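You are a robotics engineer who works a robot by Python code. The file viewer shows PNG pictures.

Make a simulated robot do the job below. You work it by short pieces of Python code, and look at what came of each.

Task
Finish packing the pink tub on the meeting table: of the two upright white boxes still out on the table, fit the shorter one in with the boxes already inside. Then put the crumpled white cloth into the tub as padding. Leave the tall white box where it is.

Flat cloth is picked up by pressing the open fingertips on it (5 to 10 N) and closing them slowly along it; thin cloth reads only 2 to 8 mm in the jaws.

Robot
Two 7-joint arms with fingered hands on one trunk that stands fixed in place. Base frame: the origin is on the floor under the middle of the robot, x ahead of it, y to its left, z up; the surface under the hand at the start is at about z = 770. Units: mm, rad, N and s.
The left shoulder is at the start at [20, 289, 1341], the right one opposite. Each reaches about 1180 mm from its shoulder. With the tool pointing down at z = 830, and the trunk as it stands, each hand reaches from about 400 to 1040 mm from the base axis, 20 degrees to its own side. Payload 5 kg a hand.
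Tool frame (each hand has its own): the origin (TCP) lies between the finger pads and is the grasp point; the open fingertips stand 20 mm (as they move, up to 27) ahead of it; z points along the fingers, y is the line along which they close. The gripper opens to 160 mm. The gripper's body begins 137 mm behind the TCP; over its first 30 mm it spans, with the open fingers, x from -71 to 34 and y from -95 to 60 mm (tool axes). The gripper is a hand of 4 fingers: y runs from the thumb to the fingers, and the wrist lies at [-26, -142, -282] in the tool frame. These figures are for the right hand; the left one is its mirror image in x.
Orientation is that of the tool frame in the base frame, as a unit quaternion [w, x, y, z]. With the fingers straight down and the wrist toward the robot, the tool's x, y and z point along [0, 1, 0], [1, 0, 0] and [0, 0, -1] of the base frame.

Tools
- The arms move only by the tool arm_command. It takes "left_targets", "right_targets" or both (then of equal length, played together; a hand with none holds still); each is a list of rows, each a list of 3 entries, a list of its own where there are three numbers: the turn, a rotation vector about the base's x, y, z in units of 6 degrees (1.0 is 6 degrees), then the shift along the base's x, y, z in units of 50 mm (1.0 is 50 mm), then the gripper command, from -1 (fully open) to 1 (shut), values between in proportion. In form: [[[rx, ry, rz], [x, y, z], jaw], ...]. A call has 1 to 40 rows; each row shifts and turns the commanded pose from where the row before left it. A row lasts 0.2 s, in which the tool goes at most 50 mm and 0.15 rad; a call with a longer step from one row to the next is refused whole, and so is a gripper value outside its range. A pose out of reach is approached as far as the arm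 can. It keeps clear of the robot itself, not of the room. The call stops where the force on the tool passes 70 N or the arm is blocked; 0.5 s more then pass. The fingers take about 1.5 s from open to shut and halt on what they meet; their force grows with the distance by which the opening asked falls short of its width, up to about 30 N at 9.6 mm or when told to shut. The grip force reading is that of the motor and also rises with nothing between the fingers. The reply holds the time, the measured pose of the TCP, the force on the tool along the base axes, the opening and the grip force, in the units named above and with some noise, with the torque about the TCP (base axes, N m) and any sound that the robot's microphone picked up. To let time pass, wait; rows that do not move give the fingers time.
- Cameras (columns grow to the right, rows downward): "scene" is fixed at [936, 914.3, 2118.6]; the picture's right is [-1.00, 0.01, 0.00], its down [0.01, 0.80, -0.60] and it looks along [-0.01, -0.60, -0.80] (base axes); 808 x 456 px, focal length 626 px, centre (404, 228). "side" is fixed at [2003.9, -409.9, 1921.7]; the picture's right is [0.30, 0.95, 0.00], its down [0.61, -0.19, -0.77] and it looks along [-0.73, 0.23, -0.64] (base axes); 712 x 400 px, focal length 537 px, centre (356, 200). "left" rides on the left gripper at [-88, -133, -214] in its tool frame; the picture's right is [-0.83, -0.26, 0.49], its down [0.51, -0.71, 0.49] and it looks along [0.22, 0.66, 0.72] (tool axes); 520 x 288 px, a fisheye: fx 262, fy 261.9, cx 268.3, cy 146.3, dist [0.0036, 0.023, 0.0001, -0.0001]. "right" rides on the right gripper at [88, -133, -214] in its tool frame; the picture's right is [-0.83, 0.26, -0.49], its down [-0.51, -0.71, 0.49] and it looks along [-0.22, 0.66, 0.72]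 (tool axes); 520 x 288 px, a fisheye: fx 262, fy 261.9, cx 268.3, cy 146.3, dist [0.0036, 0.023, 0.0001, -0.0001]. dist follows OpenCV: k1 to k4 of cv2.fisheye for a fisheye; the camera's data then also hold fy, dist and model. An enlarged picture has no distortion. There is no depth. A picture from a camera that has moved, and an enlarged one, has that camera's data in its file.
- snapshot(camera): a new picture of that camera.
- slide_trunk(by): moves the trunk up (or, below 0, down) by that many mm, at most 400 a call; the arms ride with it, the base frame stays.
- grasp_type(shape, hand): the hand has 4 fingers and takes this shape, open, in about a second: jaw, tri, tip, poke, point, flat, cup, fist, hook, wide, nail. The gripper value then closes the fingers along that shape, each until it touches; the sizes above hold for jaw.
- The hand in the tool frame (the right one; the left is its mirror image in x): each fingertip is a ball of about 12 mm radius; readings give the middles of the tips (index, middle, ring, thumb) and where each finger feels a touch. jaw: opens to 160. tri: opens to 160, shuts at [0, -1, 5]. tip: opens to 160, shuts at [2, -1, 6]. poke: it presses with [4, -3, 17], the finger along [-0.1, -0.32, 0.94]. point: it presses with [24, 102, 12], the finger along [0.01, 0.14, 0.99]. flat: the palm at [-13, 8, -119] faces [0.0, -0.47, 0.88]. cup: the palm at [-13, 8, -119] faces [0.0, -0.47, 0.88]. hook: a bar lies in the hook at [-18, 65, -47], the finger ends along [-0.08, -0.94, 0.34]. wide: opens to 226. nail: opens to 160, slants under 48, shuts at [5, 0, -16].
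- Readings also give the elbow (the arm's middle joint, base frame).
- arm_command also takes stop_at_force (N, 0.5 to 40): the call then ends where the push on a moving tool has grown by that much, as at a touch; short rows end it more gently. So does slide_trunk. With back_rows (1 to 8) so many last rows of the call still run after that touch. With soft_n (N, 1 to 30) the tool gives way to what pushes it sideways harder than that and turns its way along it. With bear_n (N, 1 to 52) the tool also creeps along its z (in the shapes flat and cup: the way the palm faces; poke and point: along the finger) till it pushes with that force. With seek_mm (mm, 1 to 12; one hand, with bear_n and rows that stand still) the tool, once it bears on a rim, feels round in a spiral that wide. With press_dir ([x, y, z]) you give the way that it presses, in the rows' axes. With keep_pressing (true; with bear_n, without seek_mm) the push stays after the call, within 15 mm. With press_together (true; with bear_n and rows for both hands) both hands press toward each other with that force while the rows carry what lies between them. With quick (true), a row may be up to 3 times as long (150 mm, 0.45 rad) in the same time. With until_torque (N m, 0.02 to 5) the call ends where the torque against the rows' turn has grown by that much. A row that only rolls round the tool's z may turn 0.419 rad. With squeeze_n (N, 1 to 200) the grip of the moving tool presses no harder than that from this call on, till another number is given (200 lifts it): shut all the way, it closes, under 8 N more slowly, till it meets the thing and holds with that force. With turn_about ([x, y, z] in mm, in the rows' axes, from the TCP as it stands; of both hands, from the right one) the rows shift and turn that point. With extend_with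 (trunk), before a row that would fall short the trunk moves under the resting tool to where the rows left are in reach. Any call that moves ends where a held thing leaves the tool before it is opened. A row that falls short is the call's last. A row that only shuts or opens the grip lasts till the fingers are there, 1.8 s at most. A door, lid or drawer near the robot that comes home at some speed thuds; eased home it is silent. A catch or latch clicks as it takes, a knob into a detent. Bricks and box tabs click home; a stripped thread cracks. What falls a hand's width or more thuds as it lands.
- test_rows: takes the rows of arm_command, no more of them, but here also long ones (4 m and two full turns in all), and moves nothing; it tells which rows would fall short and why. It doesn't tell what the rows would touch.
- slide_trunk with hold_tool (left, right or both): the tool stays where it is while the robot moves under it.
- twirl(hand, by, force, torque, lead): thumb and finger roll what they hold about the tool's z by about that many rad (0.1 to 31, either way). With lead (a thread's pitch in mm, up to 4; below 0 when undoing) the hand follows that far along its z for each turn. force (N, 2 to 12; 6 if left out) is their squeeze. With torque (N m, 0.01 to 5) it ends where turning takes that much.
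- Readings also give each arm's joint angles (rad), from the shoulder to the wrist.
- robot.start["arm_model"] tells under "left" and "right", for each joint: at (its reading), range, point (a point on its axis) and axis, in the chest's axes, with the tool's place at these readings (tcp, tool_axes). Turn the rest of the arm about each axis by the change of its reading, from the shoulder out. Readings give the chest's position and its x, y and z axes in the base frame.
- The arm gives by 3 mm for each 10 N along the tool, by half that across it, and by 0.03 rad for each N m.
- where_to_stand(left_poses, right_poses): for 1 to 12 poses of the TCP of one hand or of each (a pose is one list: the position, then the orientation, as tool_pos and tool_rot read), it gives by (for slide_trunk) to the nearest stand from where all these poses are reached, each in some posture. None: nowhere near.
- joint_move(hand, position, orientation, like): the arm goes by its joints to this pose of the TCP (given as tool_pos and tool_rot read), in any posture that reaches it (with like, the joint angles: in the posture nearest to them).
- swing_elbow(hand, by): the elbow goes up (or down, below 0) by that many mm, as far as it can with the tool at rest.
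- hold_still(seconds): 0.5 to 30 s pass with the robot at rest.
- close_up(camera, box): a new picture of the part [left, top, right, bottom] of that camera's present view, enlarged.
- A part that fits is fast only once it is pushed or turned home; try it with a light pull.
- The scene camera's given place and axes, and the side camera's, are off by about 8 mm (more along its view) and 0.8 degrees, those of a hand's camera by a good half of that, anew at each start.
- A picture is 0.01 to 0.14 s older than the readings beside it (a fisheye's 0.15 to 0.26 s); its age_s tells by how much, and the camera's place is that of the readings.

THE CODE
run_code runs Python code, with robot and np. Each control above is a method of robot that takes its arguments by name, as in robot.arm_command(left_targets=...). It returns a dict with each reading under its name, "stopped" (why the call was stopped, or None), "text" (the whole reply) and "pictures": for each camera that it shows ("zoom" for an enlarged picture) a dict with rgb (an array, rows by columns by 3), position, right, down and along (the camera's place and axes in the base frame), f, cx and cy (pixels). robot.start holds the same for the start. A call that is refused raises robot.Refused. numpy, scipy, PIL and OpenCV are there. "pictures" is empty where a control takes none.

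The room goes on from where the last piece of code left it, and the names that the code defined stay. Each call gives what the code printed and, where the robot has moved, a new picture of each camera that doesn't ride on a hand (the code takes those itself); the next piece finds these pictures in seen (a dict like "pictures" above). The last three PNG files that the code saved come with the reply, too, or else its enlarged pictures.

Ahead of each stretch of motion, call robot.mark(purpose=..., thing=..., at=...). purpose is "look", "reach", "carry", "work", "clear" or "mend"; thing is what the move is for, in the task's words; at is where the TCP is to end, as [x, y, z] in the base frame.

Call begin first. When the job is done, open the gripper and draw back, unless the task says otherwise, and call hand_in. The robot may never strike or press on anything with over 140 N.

Request:
begin()

```text
The code runs in /workdir/runs/start0.
time_s: 0.0
left_tool_pos: [605.3, 429.8, 1217.6]
left_tool_rot: [0.0, 0.707, 0.707, -0.002]
left_wrist_force: [0.5, -0.2, -0.1]
left_moment: [-0.03, 0.01, -0.02]
left_grip_width: 159.7
left_grasp_force: 0.1
left_shape: jaw
left_fingertips: [[-11.6, 91.2, 5.2], [18.7, 91.9, 5.6], [47.5, 93.3, -0.6], [-0.3, -92.9, 3.7]]
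left_joint angles: [2.978, 0.314, -0.213, 2.094, -0.281, -0.195, -0.098]
left_elbow: [123.6, 432.3, 1752.7]
right_tool_pos: [722.5, -211.4, 1212.3]
right_tool_rot: [0.0, 0.706, 0.708, -0.001]
right_wrist_force: [0.5, 0.3, -0.5]
right_moment: [0.0, -0.01, 0.0]
right_grip_width: 159.6
right_grasp_force: 0.0
right_shape: jaw
right_fingertips: [[10.6, 90.9, 5.1], [-19.2, 92.2, 6.0], [-47.9, 93.3, 0.4], [0.3, -92.9, 2.6]]
right_joint angles: [2.728, -0.093, 0.037, 1.845, 0.058, -0.23, 0.042]
right_elbow: [231.2, -246.9, 1736.0]
trunk travel left (down, up): [-343.0, 347.0]
chest position: [9.6, 2.1, 1340.9]
chest axes: [[1.0, 0.0, -0.0065], [0.0, 1.0, -0.0016], [0.0065, 0.0016, 1.0]]
at 0 s; pictures: scene, side
```

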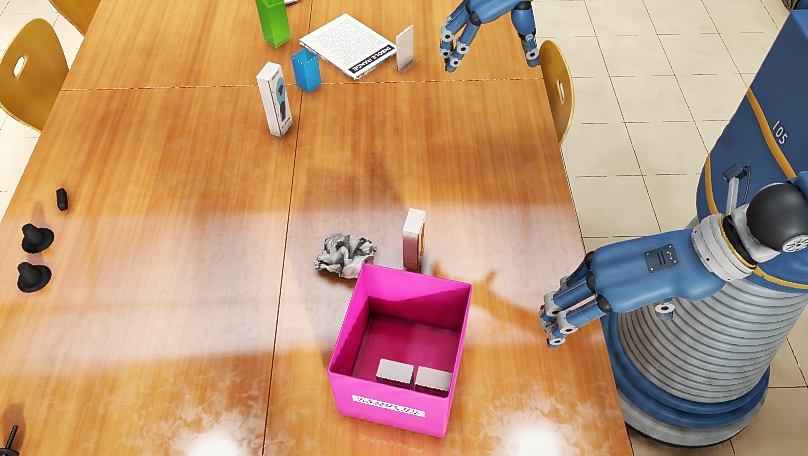

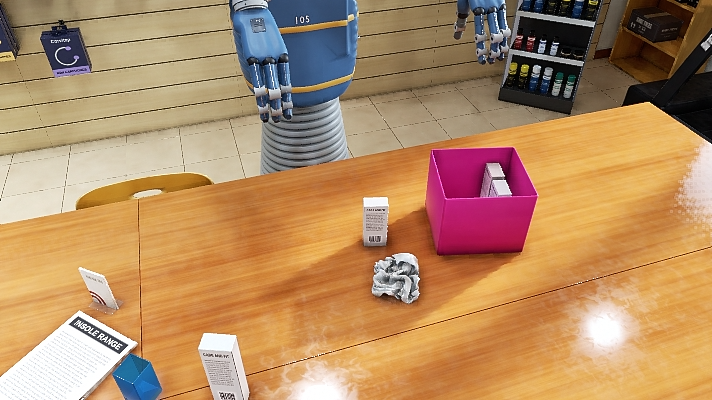

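```python
import numpy as np, cv2
from PIL import Image
print(robot.start.keys())
for k,v in robot.start['pictures'].items():
    print(k,{a:(b if a!='rgb' else b.shape) for a,b in v.items()})
print(robot.start['arm_model'])
Z={}
def zoom(name,cam,box):
    r=robot.close_up(camera=cam,box=box)
    p=r['pictures']['zoom']; Z[name]=p
    Image.fromarray(p['rgb']).save(name+'.png')
    print(name,{a:(b if a!='rgb' else b.shape) for a,b in p.items()})
    return p
zoom('s1','scene',[300,190,500,450])
zoom('d1','side',[340,130,560,320])
zoom('s2','scene',[220,0,440,150])
```

```text
dict_keys(['stopped', 'text', 'time_s', 'left_tool_pos', 'left_tool_rot', 'left_wrist_force', 'left_moment', 'left_grip_width', 'left_grasp_force', 'left_shape', 'left_fingertips', 'left_joint angles', 'left_elbow', 'right_tool_pos', 'right_tool_rot', 'right_wrist_force', 'right_moment', 'right_grip_width', 'right_grasp_force', 'right_shape', 'right_fingertips', 'right_joint angles', 'right_elbow', 'trunk travel left (down, up)', 'chest position', 'chest axes', 'pictures', 'arm_model'])
scene {'position': array([ 936. ,  914.3, 2118.6]), 'right': array([-0.9999,  0.0135,  0.    ]), 'down': array([ 0.0109,  0.8034, -0.5954]), 'along': array([-0.0081, -0.5953, -0.8034]), 'f': 626.4, 'cx': 404.0, 'cy': 228.0, 'age_s': 0.055, 'rgb': (456, 808, 3)}
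right {'position': array([ 589.9, -121.6, 1428.1]), 'right': array([ 0.2593, -0.8341,  0.4869]), 'down': array([-0.7103, -0.5063, -0.489 ]), 'along': array([ 0.6545, -0.219 , -0.7237]), 'f': 262.0, 'cx': 268.3, 'cy': 146.3, 'fy': 261.9, 'dist': array([ 0.0036,  0.023 ,  0.0001, -0.0001]), 'model': 'fisheye', 'age_s': 0.239, 'rgb': (288, 520, 3)}
left {'position': array([ 473.7,  341.9, 1432.1]), 'right': array([-0.2602, -0.8347, -0.4853]), 'down': array([-0.7094,  0.5062, -0.4904]), 'along': array([ 0.655 ,  0.2167, -0.7239]), 'f': 262.0, 'cx': 268.3, 'cy': 146.3, 'fy': 261.9, 'dist': array([ 0.0036,  0.023 ,  0.0001, -0.0001]), 'model': 'fisheye', 'age_s': 0.184, 'rgb': (288, 520, 3)}
side {'position': array([2003.9, -409.9, 1921.7]), 'right': array([0.3047, 0.9524, 0.    ]), 'down': array([ 0.6084, -0.1946, -0.7694]), 'along': array([-0.7328,  0.2345, -0.6387]), 'f': 537.0, 'cx': 356.0, 'cy': 200.0, 'age_s': 0.025, 'rgb': (400, 712, 3)}
{'left': {'at': [2.97788, 0.31329, -0.21206, 2.09422, -0.2803, -0.19618, -0.09774], 'range': [[-1.15192, 2.96706], [-0.40143, 2.56563], [-2.56563, 2.56563], [0.03491, 2.51327], [-2.86234, 2.86234], [-2.00713, 2.00713], [-3.00197, 3.00197]], 'point': [[11.3, 206.1, 1.3], [11.3, 286.9, 1.5], [31.3, 328.1, 127.6], [111.0, 431.0, 414.3], [231.5, 446.4, 351.9], [442.9, 452.1, 167.3], [476.5, 452.2, 123.7]], 'axis': [[0.0, -1.0, -0.0016], [-0.9877, -0.0003, 0.1566], [-0.149, -0.3067, -0.9401], [-0.2551, 0.9304, -0.2632], [-0.7529, -0.0204, 0.6578], [0.0773, -0.9953, 0.0576], [-0.6112, -0.0016, 0.7915]], 'slides': [False, False, False, False, False, False, False], 'tcp': [588.6, 426.3, -113.0], 'tool_axes': [[0.0, 1.0, 0.0021], [0.9999, 0.0, 0.0118], [0.0118, 0.0021, -0.9999]]}, 'right': {'at': [2.72795, -0.09163, 0.03613, 1.84429, 0.05812, -0.23056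, 0.04136], 'range': [[-1.15192, 2.96706], [-0.40143, 2.56563], [-2.56563, 2.56563], [0.03491, 2.51327], [-2.86234, 2.86234], [-2.00713, 2.00713], [-3.00197, 3.00197]], 'point': [[11.3, -210.4, 0.7], [11.3, -291.2, 0.5], [64.2, -279.1, 123.2], [219.5, -249.6, 395.7], [343.7, -244.8, 339.1], [561.4, -241.8, 162.0], [595.0, -241.7, 118.4]], 'axis': [[0.0, -1.0, -0.0016], [0.9182, 0.0006, -0.3961], [0.3944, 0.0901, 0.9145], [-0.0695, 0.9953, -0.0681], [0.7757, 0.011, -0.631], [0.0329, -0.9992, 0.023], [0.6112, 0.0019, -0.7915]], 'slides': [False, False, False, False, False, False, False], 'tcp': [707.1, -214.7, -118.2], 'tool_axes': [[-0.0001, 1.0, 0.0023], [0.9999, 0.0001, 0.0118], [0.0118, 0.0023, -0.9999]]}}
s1 {'position': array([ 936. ,  914.3, 2118.6]), 'right': array([-0.9999,  0.0135,  0.    ]), 'down': array([ 0.0109,  0.8034, -0.5954]), 'along': array([-0.0081, -0.5953, -0.8034]), 'f': 1098.7, 'cx': 411.0, 'cy': 66.6, 'age_s': 0.055, 'rgb': (456, 808, 3)}
d1 {'position': array([2003.9, -409.9, 1921.7]), 'right': array([0.3047, 0.9524, 0.    ]), 'down': array([ 0.6084, -0.1946, -0.7694]), 'along': array([-0.7328,  0.2345, -0.6387]), 'f': 1130.5, 'cx': 158.1, 'cy': 147.4, 'age_s': 0.025, 'rgb': (400, 712, 3)}
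s2 {'position': array([ 936. ,  914.3, 2118.6]), 'right': array([-0.9999,  0.0135,  0.    ]), 'down': array([ 0.0109,  0.8034, -0.5954]), 'along': array([-0.0081, -0.5953, -0.8034]), 'f': 1904.3, 'cx': 629.0, 'cy': 693.1, 'age_s': 0.055, 'rgb': (456, 808, 3)}
at 0 s; pictures: s1.png, d1.png, s2.png
```

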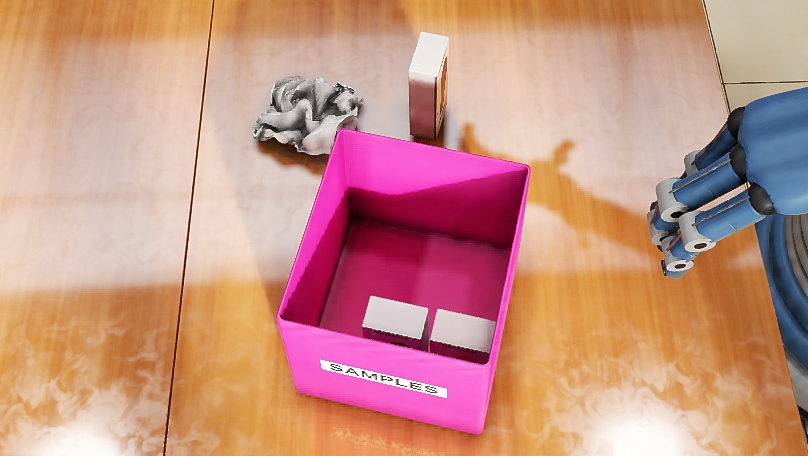

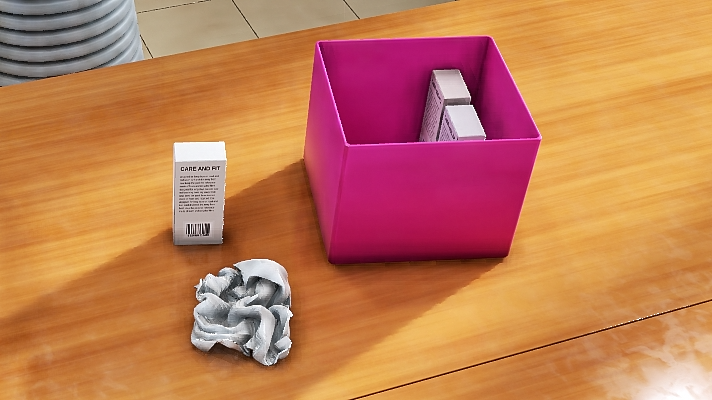

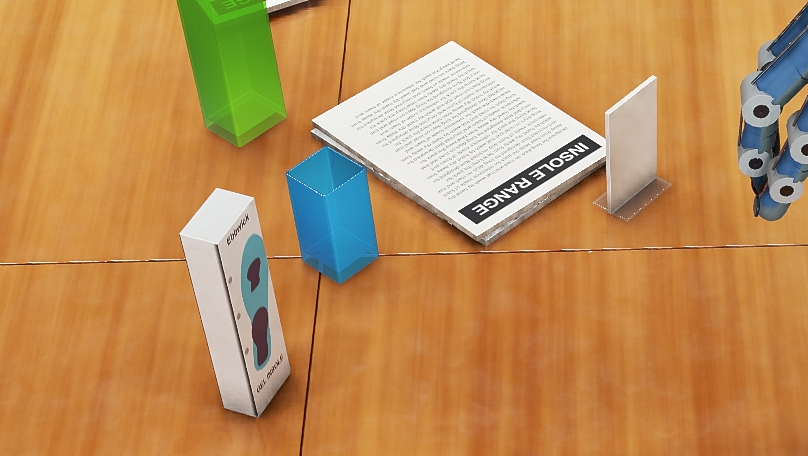

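```python
zoom('s3','scene',[350,198,480,280])
zoom('d3','side',[330,185,450,255])
zoom('s4','scene',[350,335,490,415])
```

```text
s3 {'position': array([ 936. ,  914.3, 2118.6]), 'right': array([-0.9999,  0.0135,  0.    ]), 'down': array([ 0.0109,  0.8034, -0.5954]), 'along': array([-0.0081, -0.5953, -0.8034]), 'f': 3483.5, 'cx': 342.8, 'cy': 166.8, 'age_s': 0.055, 'rgb': (456, 808, 3)}
d3 {'position': array([2003.9, -409.9, 1921.7]), 'right': array([0.3047, 0.9524, 0.    ]), 'down': array([ 0.6084, -0.1946, -0.7694]), 'along': array([-0.7328,  0.2345, -0.6387]), 'f': 3068.4, 'cx': 161.7, 'cy': 85.7, 'age_s': 0.025, 'rgb': (400, 712, 3)}
s4 {'position': array([ 936. ,  914.3, 2118.6]), 'right': array([-0.9999,  0.0135,  0.    ]), 'down': array([ 0.0109,  0.8034, -0.5954]), 'along': array([-0.0081, -0.5953, -0.8034]), 'f': 3570.6, 'cx': 312.8, 'cy': -609.9, 'age_s': 0.055, 'rgb': (456, 808, 3)}
at 0 s; pictures: s3.png, d3.png, s4.png
```

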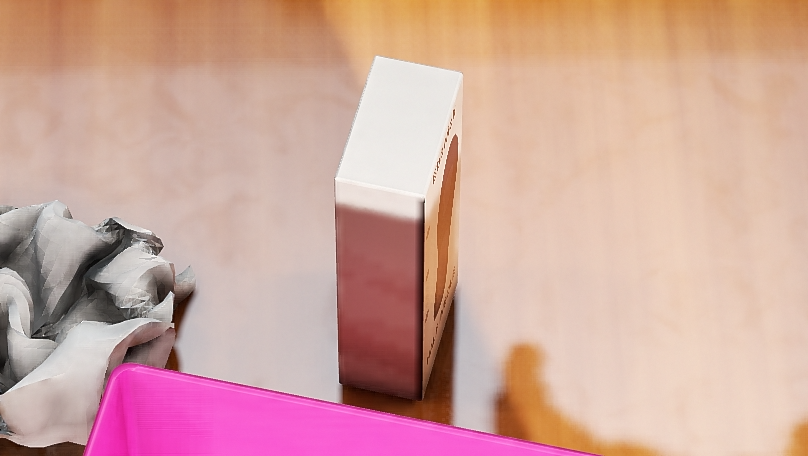

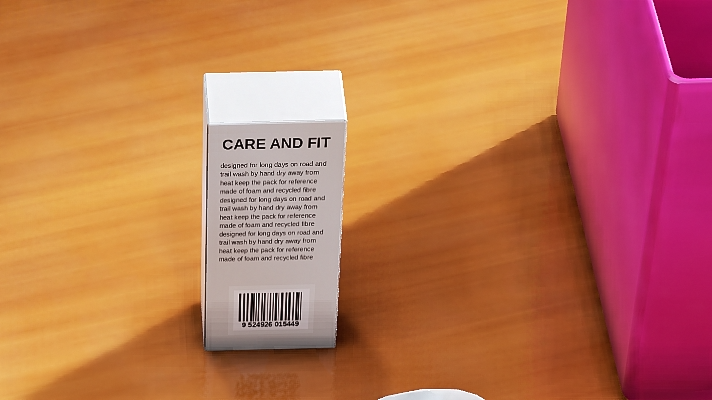

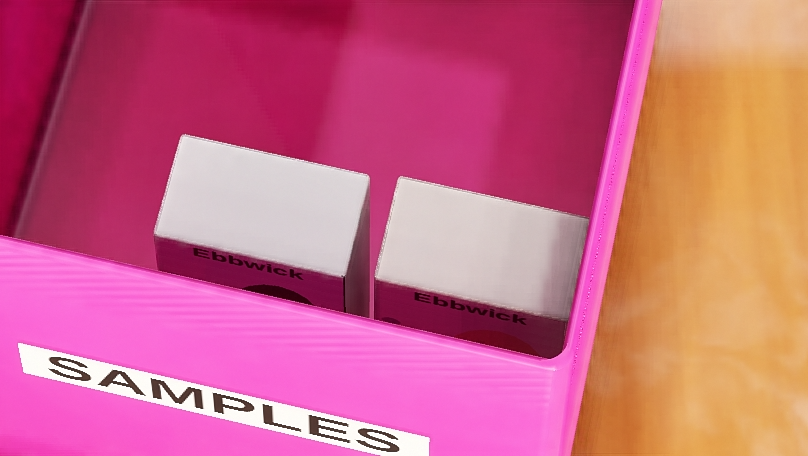

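```python
zoom('d4','side',[420,135,560,215])
for c in ['left','right']:
    p=robot.start['pictures'][c]
    Image.fromarray(p['rgb']).resize((1040,576),Image.LANCZOS).save('h_'+c+'.png')
```

```text
d4 {'position': array([2003.9, -409.9, 1921.7]), 'right': array([0.3047, 0.9524, 0.    ]), 'down': array([ 0.6084, -0.1946, -0.7694]), 'along': array([-0.7328,  0.2345, -0.6387]), 'f': 2684.8, 'cx': -314.0, 'cy': 325.0, 'age_s': 0.025, 'rgb': (400, 712, 3)}
at 0 s; pictures: d4.png, h_left.png, h_right.png
```

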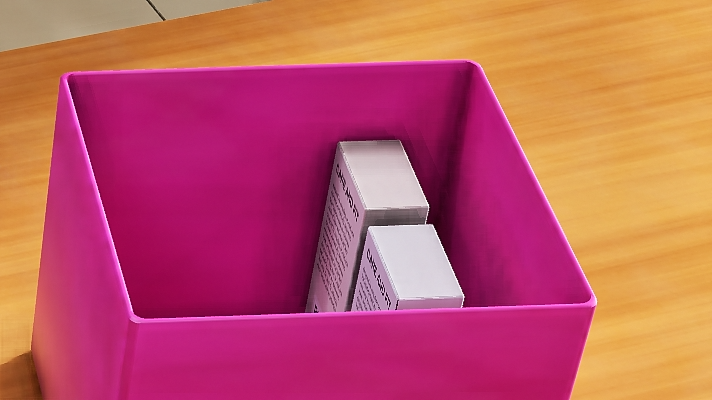

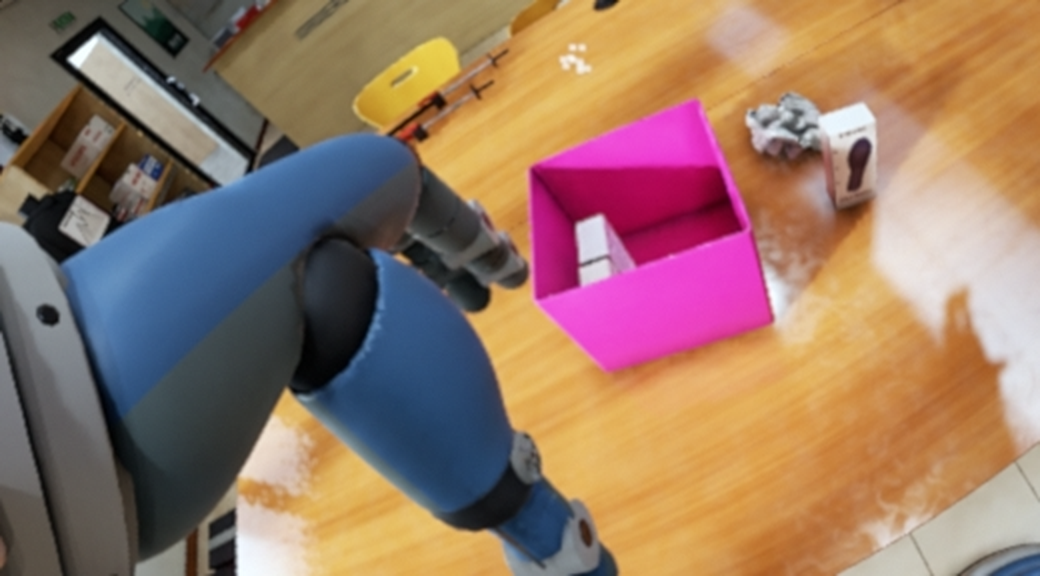

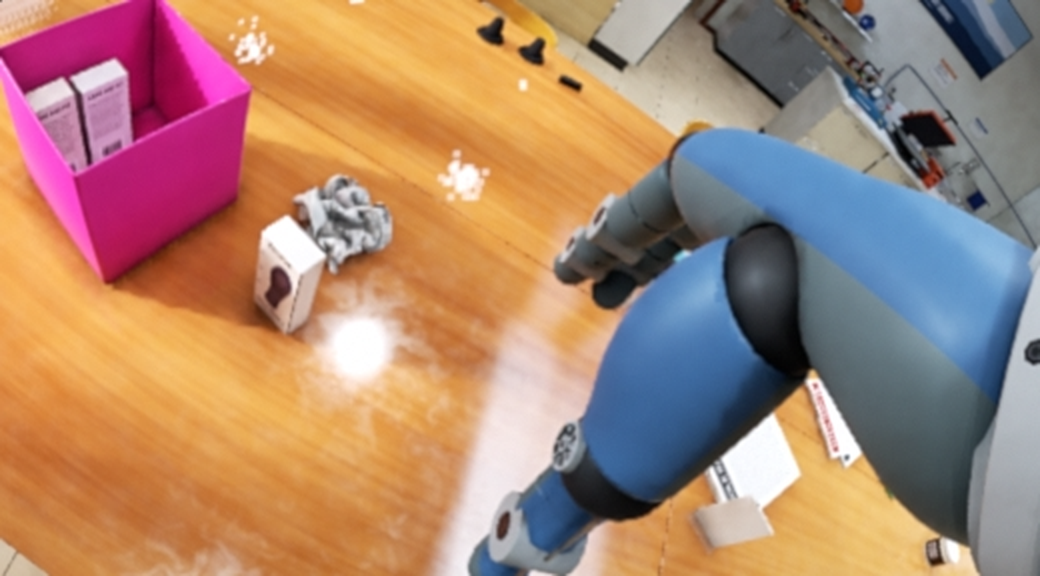

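```python
zoom('l1','left',[255,35,455,195])
zoom('r1','right',[0,0,140,145])
zoom('r2','right',[110,80,215,175])
```

```text
l1 {'position': array([ 473.7,  341.9, 1432.1]), 'right': array([-0.2602, -0.8347, -0.4853]), 'down': array([-0.7094,  0.5062, -0.4904]), 'along': array([ 0.655 ,  0.2167, -0.7239]), 'f': 534.6, 'cx': 28.7, 'cy': 345.9, 'age_s': 0.184, 'rgb': (520, 520, 3)}
r1 {'position': array([ 589.9, -121.6, 1428.1]), 'right': array([ 0.2593, -0.8341,  0.4869]), 'down': array([-0.7103, -0.5063, -0.489 ]), 'along': array([ 0.6545, -0.219 , -0.7237]), 'f': 243.1, 'cx': 521.1, 'cy': 521.1, 'age_s': 0.239, 'rgb': (520, 520, 3)}
r2 {'position': array([ 589.9, -121.6, 1428.1]), 'right': array([ 0.2593, -0.8341,  0.4869]), 'down': array([-0.7103, -0.5063, -0.489 ]), 'along': array([ 0.6545, -0.219 , -0.7237]), 'f': 1047.3, 'cx': 736.3, 'cy': 348.6, 'age_s': 0.239, 'rgb': (520, 520, 3)}
at 0 s; pictures: l1.png, r1.png, r2.png
```

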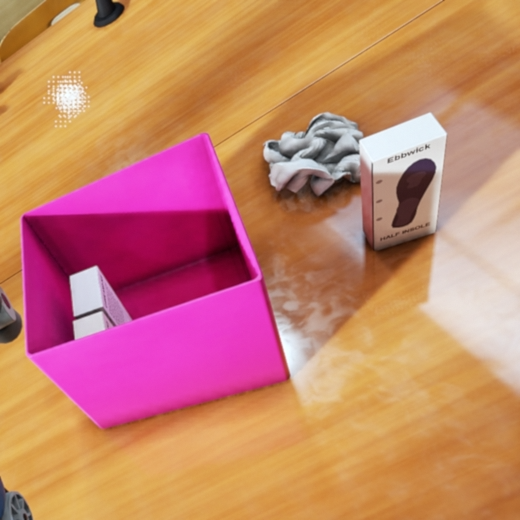

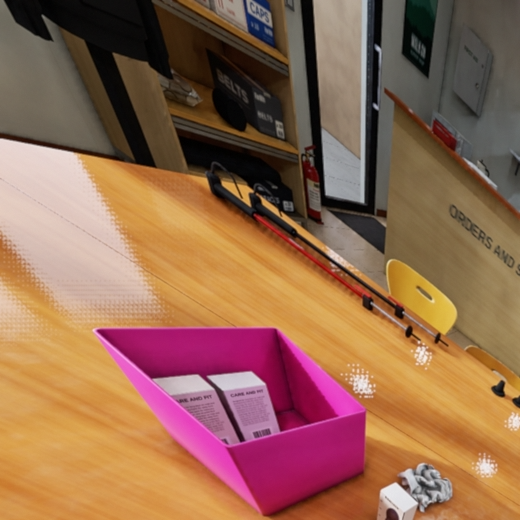

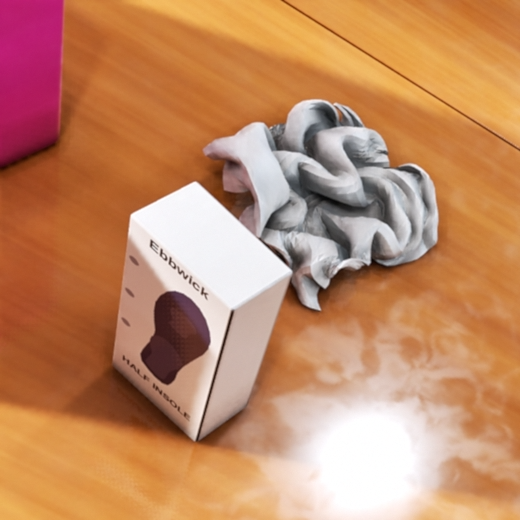

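```python
from scipy.optimize import least_squares
from scipy.spatial.transform import Rotation as Rot
camof={'s':'scene','d':'side','l':'left','r':'right'}
obs={
'A':[('s3',425,196),('d3',341,70),('r2',131,214),('l1',371,163)],
'B':[('s3',463,73),('d3',204,73),('r2',232,310),('l1',446,134)],
'C':[('s3',377,56),('d3',208,124),('r2',292,272),('l1',431,113)],
'D':[('s3',335,179),('d3',346,121),('r2',195,181),('l1',359,140)],
'Ab':[('s3',422,400),('r2',113,364),('l1',376,251)],
'Bb':[('r2',196,441),('l1',436,233)],
'Cb':[('d3',205,350),('r2',245,407)],
'Db':[('s3',339,383),('d3',336,347)],
'P':[('s1',530,166),('d4',63,74),('l1',261,277),('r1',229,447)],
'Q':[('s1',339,129),('d4',133,321),('l1',207,133),('r1',366,411)],
'R':[('s1',277,319),('d4',597,304),('l1',22,215),('r1',277,328)],
'S':[('s1',494,367),('d4',477,61),('l1',27,356),('r1',94,329)],
'b2pm':[('s4',183,135),('d4',398,299),('l1',97,265)],
'b2mm':[('s4',370,175),('d4',369,226)],
'b2mp':[('s4',344,276),('d4',433,224)],
'b2pp':[('s4',154,235),('d4',464,297),('l1',70,275)],
'b1pm':[('s4',400,177),('d4',365,209)],
'b1pp':[('s4',375,278),('d4',429,207)],
'Pb':[('l1',290,378),('r1',265,516),('d1',305,162)],
'Qb':[('r1',364,473),('d1',331,264)],
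'Rb':[('s1',297,393),('d1',508,257)],
'Sb':[('s1',482,434),('l1',103,429)],
}
cams=['scene','side','left','right']
corr={c:np.zeros(6) for c in cams}
def campose(p,c6):
    M=np.array([p['right'],p['down'],p['along']]).T
    M=M@Rot.from_rotvec(c6[3:]).as_matrix()
    M0=np.array([p['right'],p['down'],p['along']]).T
    return np.array(p['position'])+M0@c6[:3],M
def proj(p,X,c6=np.zeros(6)):
    o,M=campose(p,c6); v=(np.array(X)-o)@M
    if p.get('model')=='fisheye':
        r=np.hypot(v[...,0],v[...,1]); th=np.arctan2(r,v[...,2]); k=p['dist']
        td=th*(1+k[0]*th**2+k[1]*th**4+k[2]*th**6+k[3]*th**8)
        return np.stack([p['cx']+p['f']*td*v[...,0]/r,p['cy']+p['fy']*td*v[...,1]/r],-1)
    return np.stack([p['cx']+p['f']*v[...,0]/v[...,2],p['cy']+p['f']*v[...,1]/v[...,2]],-1)
def ray(p,u,v,c6=np.zeros(6)):
    o,M=campose(p,c6); d=M@np.array([(u-p['cx'])/p['f'],(v-p['cy'])/p['f'],1]); return o,d/np.linalg.norm(d)
def tri(ob,use=True):
    A=np.zeros((3,3));b=np.zeros(3)
    for n,u,v in ob:
        o,d=ray(Z[n],u,v,corr[camof[n[0]]] if use else np.zeros(6)); P=np.eye(3)-np.outer(d,d);A+=P;b+=P@o
    return np.linalg.solve(A,b)
def onz(n,u,v,z):
    o,d=ray(Z[n],u,v,corr[camof[n[0]]]); return o+d*(z-o[2])/d[2]
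names=list(obs)
X0=np.array([tri(obs[k],False) for k in names])
def res(x):
    C=x[:24].reshape(4,6);X=x[24:].reshape(-1,3);r=[]
    for i,k in enumerate(names):
        for n,u,v in obs[k]:
            p=Z[n];e=proj(p,X[i],C[cams.index(camof[n[0]])])-[u,v]
            s=max(1.2,p['f']*0.0008)*(2 if k in('P','Q','R','S','Pb','Qb','Rb','Sb') else 1)
            r+=list(e/s)
    for i in range(4):
        s=1 if i<2 else .6
        r+=list(C[i,:3]/(6*s))+list(C[i,3:]/(0.01*s))
    g=lambda k:X[names.index(k)]
    for grp in (['A','B','C','D'],['Ab','Bb','Cb','Db'],['P','Q','R','S'],['b2pm','b2mm','b2mp','b2pp']):
        zs=np.array([g(k)[2] for k in grp]); r+=list((zs-zs.mean())/0.5)
    for k in 'ABCD': r+=list((g(k)-g(k+'b'))[:2]/0.7)
    r.append((g('Ab')[2]-770)/5)
    return np.array(r)
sol=least_squares(res,np.r_[np.zeros(24),X0.ravel()])
C=sol.x[:24].reshape(4,6);X=sol.x[24:].reshape(-1,3)
for i,c in enumerate(cams): corr[c]=C[i];print(c,C[i,:3].round(1),np.degrees(C[i,3:]).round(2))
PT=dict(zip(names,X))
for i,k in enumerate(names): print(k,X0[i].round(1),X[i].round(1),[ (proj(Z[n],X[i],corr[camof[n[0]]])-[u,v]).round(1).tolist() for n,u,v in obs[k]])
print(sol.cost)
```

```text
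scene [-5.4 -0.4  3.4] [-0.08 -0.2   0.96]
side [ 2.4  1.9 -2.2] [-0.28  0.41  0.18]
left [ 0.6 -0.2 -2.6] [ 0.02  0.01 -0.26]
right [-2.3  1.  -0.3] [ 0.03 -0.02 -0.32]
A [893.4  50.5 935.3] [900.7  52.5 929.6] [[-0.8, 1.6], [-0.2, 0.9], [-0.2, 0.3], [1.0, -1.2]]
B [874.8 -15.8 934.7] [881.4 -13.8 929.4] [[0.1, -0.6], [0.5, 0.8], [-0.1, -0.7], [0.8, 0.2]]
C [911.6 -26.7 934. ] [918.2 -24.7 929.5] [[0.2, -1.1], [-0.3, -0.9], [-0.6, 0.3], [-0.3, -0.1]]
D [930.7  39.5 934.9] [938.   41.8 929.6] [[0.1, 0.6], [1.2, -0.3], [0.4, 0.1], [-0.1, 0.4]]
Ab [894.1  53.5 779.5] [900.7  52.1 771.3] [[0.1, 0.1], [0.0, 0.4], [-1.5, 0.6]]
Bb [886.3 -13.5 763.4] [881.5 -13.8 771.2] [[-0.3, 0.4], [0.1, -0.7]]
Cb [912.9 -31.9 784.5] [917.8 -24.5 771.1] [[-0.7, -0.5], [0.6, -0.7]]
Db [923.3  36.3 770.9] [938.1  41.8 771.3] [[0.9, 0.6], [-0.8, 0.6]]
P [789.5 228.6 996.5] [796.7 232.2 989.8] [[0.1, 0.2], [-0.5, -0.4], [0.0, -0.6], [-0.4, -0.3]]
Q [1015.1  168.8  993.6] [1023.8  171.3  989.8] [[1.3, -0.2], [0.1, 0.2], [-0.9, -0.8], [0.7, -0.6]]
R [1079.6  413.7  996.2] [1089.6  417.8  989.9] [[-0.0, 0.6], [-0.5, 1.0], [0.3, 0.4], [0.0, 0.4]]
S [851.7 473.4 998.5] [860.4 479.  989.8] [[-3.3, 0.8], [-2.7, -1.9], [0.7, 0.8], [-1.2, 0.6]]
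b2pm [975.8 362.8 934.5] [989.4 364.8 929.5] [[-0.2, -0.9], [0.4, -0.3], [-0.1, 0.3]]
b2mm [905.6 378.7 929.1] [922.9 382.6 929.5] [[0.0, 0.1], [-0.1, 0.1]]
b2mp [915.6 416.5 929.2] [933.2 420.  929.6] [[0.1, 0.3], [-0.3, 0.3]]
b2pp [985.9 400.3 934.9] [999.7 402.4 929.5] [[-0.4, -0.8], [0.7, -0.3], [0.3, 0.5]]
b1pm [894.9 381.3 933.4] [912.2 385.4 933.9] [[0.4, -0.4], [0.4, 0.3]]
b1pp [904.8 419.2 933.6] [922.5 422.9 934.2] [[0.1, -0.1], [0.1, 0.1]]
Pb [795.6 229.  776.9] [799.7 233.3 766.3] [[-1.3, 1.3], [3.0, 1.1], [-0.0, -1.9]]
Qb [1017.   162.3  786. ] [1023.2  173.5  771.1] [[-0.4, -0.5], [-0.3, 0.2]]
Rb [1069.5  418.1  767.4] [1088.5  419.8  770.6] [[0.2, -0.2], [0.3, 0.2]]
Sb [847.2 478.3 788.9] [861.1 477.4 770.2] [[-0.2, -0.2], [-0.1, 0.3]]
12.553437605328408
at 0 s; pictures: none, as the robot has not moved
```

```python
zoom('s5','scene',[420,0,570,85])
zoom('s6','scene',[525,215,765,355])
zoom('d5','side',[190,0,370,130])
```

```text
s5 {'position': array([ 936. ,  914.3, 2118.6]), 'right': array([-0.9999,  0.0135,  0.    ]), 'down': array([ 0.0109,  0.8034, -0.5954]), 'along': array([-0.0081, -0.5953, -0.8034]), 'f': 3360.6, 'cx': -84.2, 'cy': 1223.2, 'age_s': 0.055, 'rgb': (456, 808, 3)}
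s6 {'position': array([ 936. ,  914.3, 2118.6]), 'right': array([-0.9999,  0.0135,  0.    ]), 'down': array([ 0.0109,  0.8034, -0.5954]), 'along': array([-0.0081, -0.5953, -0.8034]), 'f': 2040.4, 'cx': -381.0, 'cy': 42.3, 'age_s': 0.055, 'rgb': (456, 808, 3)}
d5 {'position': array([2003.9, -409.9, 1921.7]), 'right': array([0.3047, 0.9524, 0.    ]), 'down': array([ 0.6084, -0.1946, -0.7694]), 'along': array([-0.7328,  0.2345, -0.6387]), 'f': 1652.2, 'cx': 589.8, 'cy': 615.4, 'age_s': 0.025, 'rgb': (400, 712, 3)}
at 0 s; pictures: s5.png, s6.png, d5.png
```

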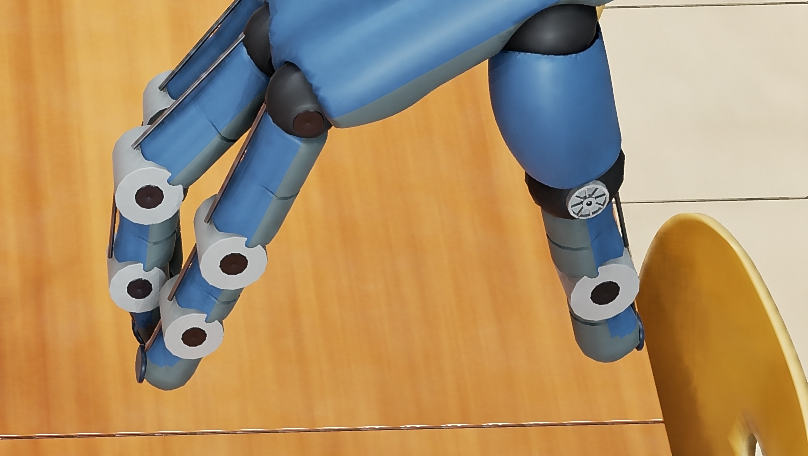

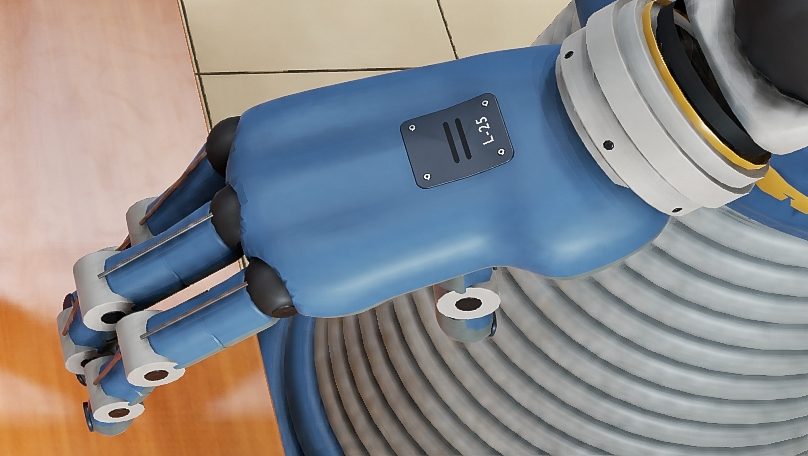

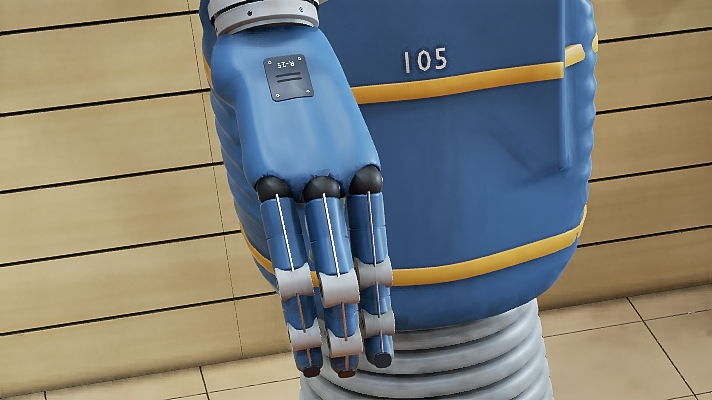

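```python
def q2R(q): return Rot.from_quat([q[1],q[2],q[3],q[0]]).as_matrix()
def R2q(R):
    q=Rot.from_matrix(R).as_quat(); return [q[3],q[0],q[1],q[2]]
S0=robot.start
Rr=q2R(S0['right_tool_rot']);pr=np.array(S0['right_tool_pos'])
def ontool(n,u,v,xt):
    o,d=ray(Z[n],u,v,corr[camof[n[0]]]); o=Rr.T@(o-pr); d=Rr.T@d; return (o+d*(xt-o[0])/d[0]).round(1)
for nm,u,v,xt in [('iMCP',298,100,11),('iMCPs',309,123,24),('iPIP',233,263,24),('iDIP',193,336,23),('itip',170,365,11),('mPIP',149,196,-6),('mDIP',139,288,-7),('tbase',551,20,0),('tMP',588,201,16),('tIP',604,292,13),('ttip',603,335,0)]:
    print(nm,ontool('s5',u,v,xt))
for i,t in enumerate(S0['right_fingertips']):
    print(proj(Z['s5'],pr+Rr@np.array(t),corr['scene']).round(0),proj(Z['d5'],pr+Rr@np.array(t),corr['side']).round(0))
u_=(PT['Q']-PT['P']+PT['R']-PT['S']);u_[2]=0;u_/=np.linalg.norm(u_);v_=np.cross([0,0,1],u_)
print(u_,np.degrees(np.arctan2(u_[1],u_[0])))
def uv(X): d=np.array(X)-PT['P']; return np.array([d@u_,d@v_,X[2]]).round(1)
for k in PT: print(k,uv(PT[k]))
print('b1mm',uv(onz('d4',339,141,934)),'b1mp',uv(onz('d4',400,140,934)))
```

```text
iMCP [  11.    53.8 -119. ]
iMCPs [  24.    50.7 -117.9]
iPIP [ 24.   75.9 -53.7]
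iDIP [ 23.   89.8 -17.3]
itip [11.  97.2  7. ]
mPIP [ -6.  107.7 -64.3]
mDIP [ -7.  109.8 -18.4]
tbase [   0.   -41.8 -143.4]
tMP [ 16.  -64.1 -72.3]
tIP [ 13.  -77.9 -25.4]
ttip [  0.  -84.4   7. ]
[186. 360.] [378. 348.]
[177. 316.] [344. 355.]
[170. 261.] [309. 356.]
[625. 326.] [322. 248.]
[ 0.9660548  -0.25833722  0.        ] -14.971421347869358
A [ 147.  -146.7  929.6]
B [ 145.4 -215.8  929.4]
C [ 183.8 -216.8  929.5]
D [ 185.7 -147.4  929.6]
Ab [ 147.1 -147.1  771.3]
Bb [ 145.5 -215.7  771.2]
Cb [ 183.3 -216.7  771.1]
Db [ 185.8 -147.4  771.3]
P [  0.    0.  989.8]
Q [ 2.352e+02 -1.000e-01  9.898e+02]
R [235.1 255.  989.9]
S [ -2.2 254.9 989.8]
b2pm [151.9 177.9 929.5]
b2mm [ 83.1 177.9 929.5]
b2mp [ 83.4 216.8 929.6]
b2pp [152.2 216.9 929.5]
b1pm [ 72.1 177.8 933.9]
b1pp [ 72.3 216.7 934.2]
Pb [  2.7   1.8 766.3]
Qb [234.1   1.8 771.1]
Rb [233.5 256.6 770.6]
Sb [ -1.1 253.5 770.2]
b1mm [  2.1 178.8 934. ] b1mp [  3.1 217.2 934. ]
at 0 s; pictures: none, as the robot has not moved
```

```python
robot.mark(purpose='reach',thing='shorter white box',at=[910,14,905])
r=robot.grasp_type(shape='tip',hand='left'); print(r['text'])
zoom('s7','scene',[520,255,700,360])
zoom('d6','side',[430,0,560,75])
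p=robot.snapshot(camera='left')['pictures']['left'];Image.fromarray(p['rgb']).resize((1040,576),Image.LANCZOS).save('h_left.png')
```

```text
time_s: 0.9
left_tool_pos: [604.3, 430.1, 1217.3]
left_tool_rot: [0.0, 0.706, 0.708, -0.002]
left_wrist_force: [-0.4, -0.4, 0.2]
left_moment: [0.04, 0.04, 0.02]
left_grip_width: 160.0
left_grasp_force: 0.1
left_shape: tip
left_fingertips: [[-1.0, 92.6, 4.3], [16.3, -3.9, -67.3], [44.8, -10.6, -84.0], [-0.3, -92.9, 3.7]]
left_joint angles: [2.979, 0.311, -0.213, 2.094, -0.279, -0.197, -0.096]
left_elbow: [121.9, 432.0, 1752.4]
right_tool_pos: [722.1, -211.9, 1212.8]
right_tool_rot: [0.0, 0.706, 0.708, -0.001]
right_wrist_force: [-0.2, 0.2, 0.6]
right_moment: [-0.02, 0.01, 0.01]
right_grip_width: 159.6
right_grasp_force: 0.1
right_shape: jaw
right_fingertips: [[10.6, 90.9, 5.1], [-19.2, 92.2, 6.0], [-47.9, 93.3, 0.4], [0.3, -92.9, 2.6]]
right_joint angles: [2.728, -0.093, 0.037, 1.845, 0.058, -0.232, 0.042]
right_elbow: [229.6, -245.6, 1738.2]
trunk travel left (down, up): [-343.0, 347.0]
chest position: [7.9, 2.1, 1340.3]
chest axes: [[1.0, 0.0, -0.0063], [0.0, 1.0, -0.0015], [0.0063, 0.0015, 1.0]]
s7 {'position': array([ 936. ,  914.3, 2118.6]), 'right': array([-0.9999,  0.0135,  0.    ]), 'down': array([ 0.0109,  0.8034, -0.5954]), 'along': array([-0.0081, -0.5953, -0.8034]), 'f': 2720.5, 'cx': -490.6, 'cy': -117.3, 'age_s': 0.026, 'rgb': (456, 808, 3)}
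d6 {'position': array([2003.9, -409.9, 1921.7]), 'right': array([0.3047, 0.9524, 0.    ]), 'down': array([ 0.6084, -0.1946, -0.7694]), 'along': array([-0.7328,  0.2345, -0.6387]), 'f': 2863.8, 'cx': -385.3, 'cy': 1066.7, 'age_s': 0.029, 'rgb': (400, 712, 3)}
at 1 s; pictures: scene, side, s7.png, d6.png, h_left.png
```

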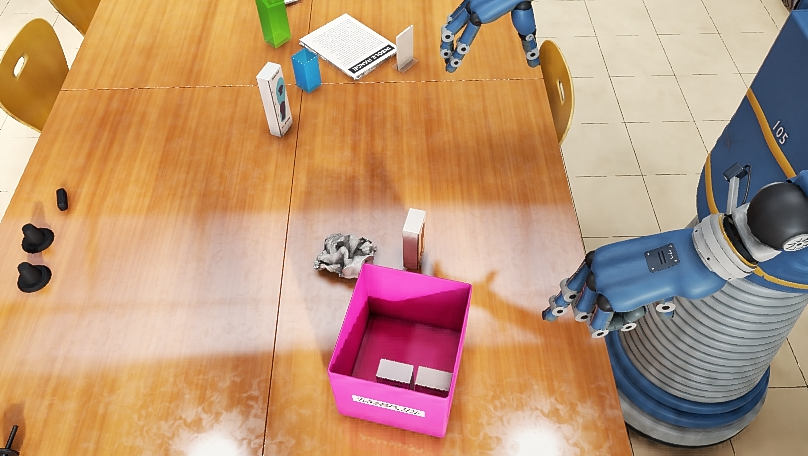

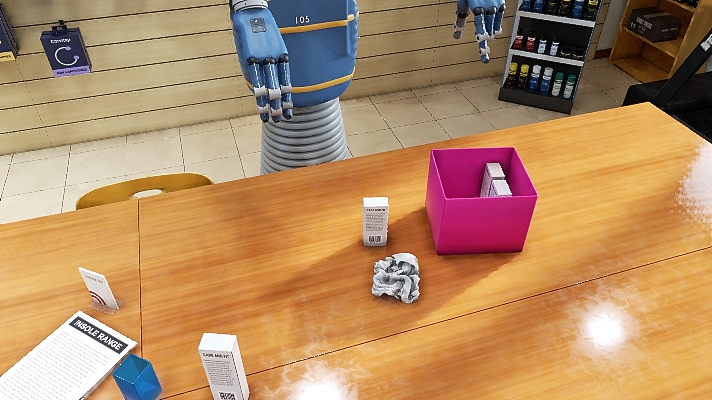

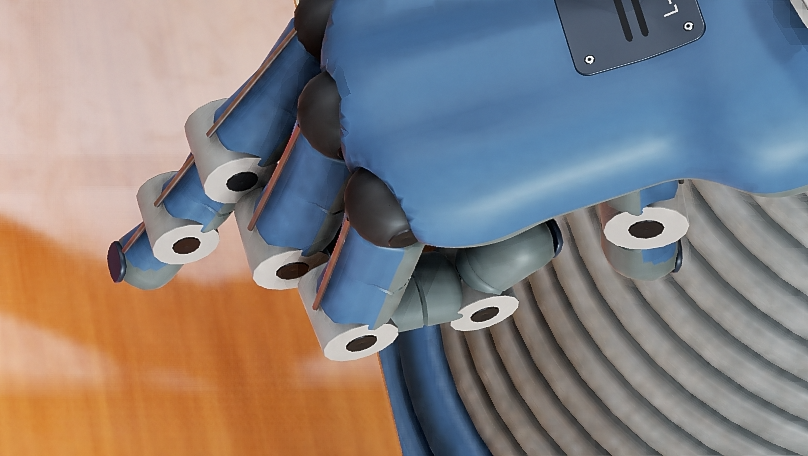

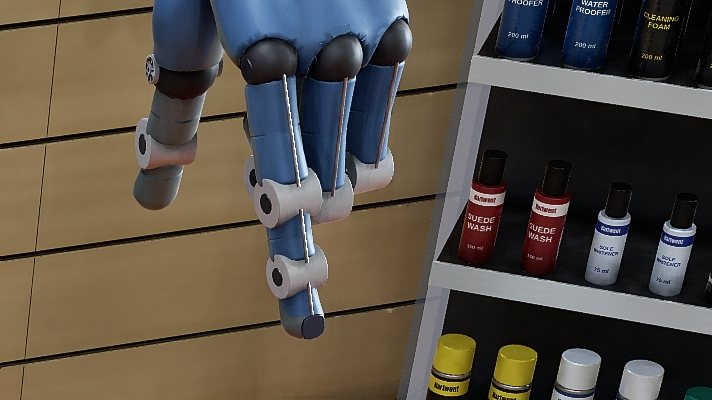

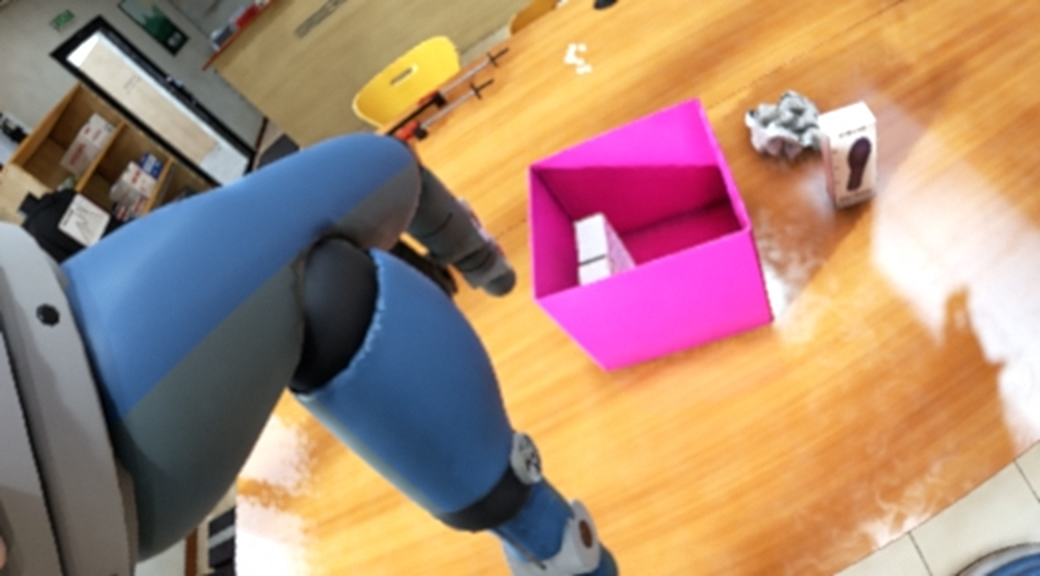

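```python
Rl=q2R(r['left_tool_rot']);pl=np.array(r['left_tool_pos'])
def ontoolL(n,u,v,xt):
    o,d=ray(Z[n],u,v,corr[camof[n[0]]]); o=Rl.T@(o-pl); d=Rl.T@d; return (o+d*(xt-o[0])/d[0]).round(1)
for i,t in enumerate(r['left_fingertips']):
    print(proj(Z['s7'],pl+Rl@np.array(t),corr['scene']).round(0),proj(Z['d6'],pl+Rl@np.array(t),corr['side']).round(0))
for nm,u,v,xt in [('itip',148,262,-1),('iDIP',188,245,9),('iPIP',241,181,6),('mPIP',292,271,31),('rPIP',361,343,60),('rDIP',485,314,58),('rtip',525,248,45),('tIP',647,228,13),('ttip',645,252,0)]:
    print(nm,ontoolL('s7',u,v,xt))
def T(X): return (Rl.T@(X-pl)).round(1)
print('itip',T(tri([('s7',148,262),('d6',303,318)])))
print('iDIP',T(tri([('s7',175,217),('d6',296,272)])))
print('iPIP',T(tri([('s7',226,150),('d6',288,198)])))
print('mPIP',T(tri([('s7',276,237),('d6',322,198)])))
print('rPIP',T(tri([('s7',345,305),('d6',366,168)])))
print('iMCP',T(tri([('s7',322,25),('d6',270,62)])))
print('mMCP',T(tri([('s7',330,115),('d6',335,55)])))
print('rMCP',T(tri([('s7',380,205),('d6',385,42)])))
print('ttip',T(tri([('s7',645,252),('d6',156,188)])))
ez=np.array([0,0,1.])
def B(u,v,z): return np.array([PT['P'][0],PT['P'][1],0])+u*u_+v*v_+z*ez
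def ori(ydir,lean_dir,theta,phi=0):
    # tool y along ydir (horizontal), wrist leaning toward lean_dir by theta; phi leans wrist toward -y
    y=np.array(ydir,float);y/=np.linalg.norm(y)
    z=-ez*np.cos(np.radians(theta))-np.array(lean_dir)*np.sin(np.radians(theta))
    R=np.array([np.cross(y,z),y,z]).T
    return R@Rot.from_euler('x',-phi,degrees=True).as_matrix()
def pose(p,R): return list(np.round(p,1))+list(np.round(R2q(R),4))
cands={
'inrow28':(B(192,190,912),ori(v_,-u_,28,8)),
'inrow22':(B(192,190,912),ori(v_,-u_,22,8)),
'inrow18':(B(192,190,912),ori(v_,-u_,18,8)),
'narrowpick':(B(165.5,-181.7,909),ori(u_,v_,25,8)),
'widepick30':(B(165.5,-181.7,905),ori(-v_,-u_,30)),
'wideplace30':(B(117,154,908),ori(u_,-v_,30)),
}
for k,(p,R) in cands.items():
    w=p+R@np.array([26,-142,-282])
    o=robot.where_to_stand(left_poses=[pose(p,R)])
    print(k,p.round(0),w.round(0),np.hypot(w[0]-20,w[1]-289).round(0),o['text'])
```

```text
[163. 264.] [301. 313.]
[485. 201.] [265. 121.]
[539. 249.] [309.  82.]
[661. 249.] [153. 183.]
itip [-1.  98.5  2.5]
iDIP [  9.   91.1 -28.3]
iPIP [  6.   79.5 -68.3]
mPIP [ 31.   62.1 -47.7]
rPIP [ 60.   44.3 -48.7]
rDIP [ 58.    5.2 -63.6]
rtip [ 45.   -5.4 -85.6]
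tIP [ 13.  -70.9 -37.4]
ttip [  0.  -87.5   5.3]
itip [-2.3 97.9  4.8]
iDIP [ -7.4  91.3 -20.2]
iPIP [-12.5  79.2 -58.8]
mPIP [ 18.   65.3 -49.2]
rPIP [ 51.   50.8 -57.7]
iMCP [ -22.2   57.2 -126.3]
mMCP [  14.3   62.4 -127.9]
rMCP [  49.3   53.9 -128.4]
ttip [ -0.3 -87.9   4.9]
inrow28 [1031.  366.  912.] [ 845.  230. 1129.] 827.0 by: None
inrow22 [1031.  366.  912.] [ 868.  224. 1143.] 850.0 by: None
inrow18 [1031.  366.  912.] [ 883.  219. 1151.] 866.0 by: None
narrowpick [910.  14. 909.] [ 770.  189. 1133.] 757.0 by: -200.0
widepick30 [910.  14. 905.] [ 832.  182. 1162.] 819.0 by: -200.0
wideplace30 [949. 351. 908.] [ 782.  273. 1165.] 762.0 by: -100.0
at 1 s; pictures: scene, side
```

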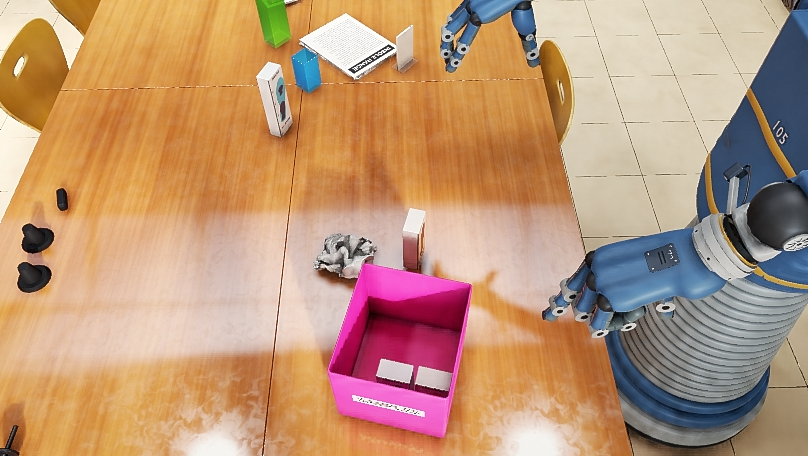

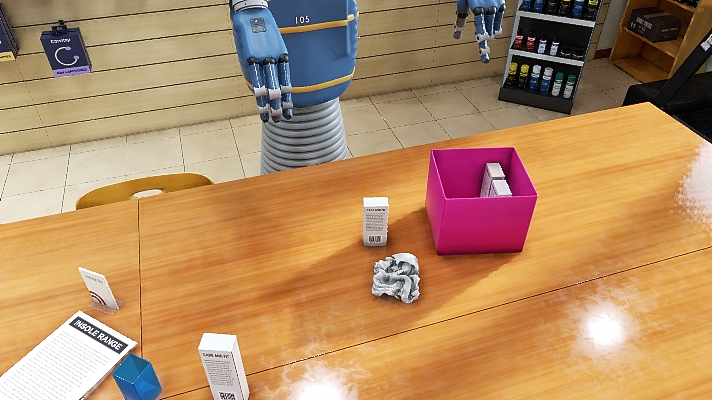

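```python
lt=[pl+Rl@np.array(t) for t in r['left_fingertips']]
rt=[pr+Rr@np.array(t) for t in S0['right_fingertips']]
known=[('s7',150,262,lt[0]),('s7',643,249,lt[3]),('d6',303,315,lt[0]),('d6',156,186,lt[3]),
       ('s5',170,363,rt[0]),('s5',604,332,rt[3]),('d5',378,352,rt[0]),('d5',344,361,rt[1]),('d5',308,362,rt[2])]
def res2(x):
    C=x[:24].reshape(4,6); e=[]
    for n,u,v,X in known:
        p=Z[n]; e+=list((proj(p,X,C[cams.index(camof[n[0]])])-[u,v])/(p['f']*0.0012))
    return np.r_[res(x),e]
sol2=least_squares(res2,sol.x)
C=sol2.x[:24].reshape(4,6);X=sol2.x[24:].reshape(-1,3)
for i,c in enumerate(cams): corr[c]=C[i];print(c,C[i,:3].round(1),np.degrees(C[i,3:]).round(2))
PT=dict(zip(names,X))
print(sol2.cost)
for n,u,v,Xk in known: print(n,(proj(Z[n],Xk,corr[camof[n[0]]])-[u,v]).round(1))
u_=(PT['Q']-PT['P']+PT['R']-PT['S']);u_[2]=0;u_/=np.linalg.norm(u_);v_=np.cross([0,0,1],u_)
print(np.degrees(np.arctan2(u_[1],u_[0])))
for k in PT: print(k,PT[k].round(1),uv(PT[k]))
J=sol2.jac;cov=np.linalg.inv(J.T@J);print(np.sqrt(np.diag(cov))[24:30])
zoom('s8','scene',[300,222,400,290])
zoom('d7','side',[345,245,455,310])
```

```text
scene [-3.5 -1.   0.4] [-0.06 -0.04  1.06]
side [ 3.3 -1.   1.8] [-0.22  0.32  0.41]
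left [ 1.   1.7 -5.3] [-0.07  0.13 -0.19]
right [-3.5  2.9 -2.2] [-0.12 -0.11 -0.38]
16.690481250353752
s7 [-0.8  1.6]
s7 [ 1.2 -1.5]
d6 [-0.1  0.8]
d6 [-1.5  0.5]
s5 [-0.5  1.1]
s5 [ 4.1 -2.3]
d5 [0.5 0.9]
d5 [-0.3 -0.4]
d5 [ 0.8 -0.9]
-15.052673336436078
A [894.9  52.2 930.4] [ 146.4 -146.8  930.4]
B [875.5 -13.9 930.3] [ 144.9 -215.6  930.3]
C [912.2 -24.8 930.4] [ 183.1 -216.6  930.4]
D [932.   41.5 930.4] [ 185.  -147.4  930.4]
Ab [894.8  51.8 772.1] [ 146.4 -147.1  772.1]
Bb [875.7 -13.8 772. ] [ 145.  -215.5  772. ]
Cb [911.7 -24.6 771.9] [ 182.6 -216.5  771.9]
Db [932.1  41.5 772.1] [ 185.1 -147.4  772.1]
P [791.6 231.9 989.7] [  0.    0.  989.7]
Q [1018.5  170.8  989.7] [ 2.349e+02 -1.000e-01  9.897e+02]
R [1085.1  417.   989.7] [235.3 255.  989.7]
S [855.9 478.6 989.7] [ -2.  254.9 989.7]
b2pm [984.6 364.2 929.1] [152.  177.8 929.1]
b2mm [917.9 382.2 929.1] [ 82.9 178.  929.1]
b2mp [928.4 419.7 929.2] [ 83.3 216.9 929.2]
b2pp [995.1 401.8 929.1] [152.3 216.9 929.1]
b1pm [907.3 385.1 933.5] [ 71.9 177.9 933.5]
b1pp [917.7 422.6 933.7] [ 72.2 216.8 933.7]
Pb [794.3 232.7 766.9] [  2.3   1.4 766.9]
Qb [1017.1  172.9  770.8] [233.1   1.6 770.8]
Rb [1083.6  418.8  769.9] [233.4 256.3 769.9]
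Sb [856.4 477.2 769.2] [ -1.2 253.6 769.2]
[1.36309985 1.08294704 1.35290843 1.35689002 1.08957385 1.35384232]
s8 {'position': array([ 936. ,  914.3, 2118.6]), 'right': array([-0.9999,  0.0135,  0.    ]), 'down': array([ 0.0109,  0.8034, -0.5954]), 'along': array([-0.0081, -0.5953, -0.8034]), 'f': 4200.7, 'cx': 766.1, 'cy': 40.2, 'age_s': 0.026, 'rgb': (456, 808, 3)}
d7 {'position': array([2003.9, -409.9, 1921.7]), 'right': array([0.3047, 0.9524, 0.    ]), 'down': array([ 0.6084, -0.1946, -0.7694]), 'along': array([-0.7328,  0.2345, -0.6387]), 'f': 3304.4, 'cx': 85.2, 'cy': -276.9, 'age_s': 0.029, 'rgb': (400, 712, 3)}
at 1 s; pictures: s8.png, d7.png
```

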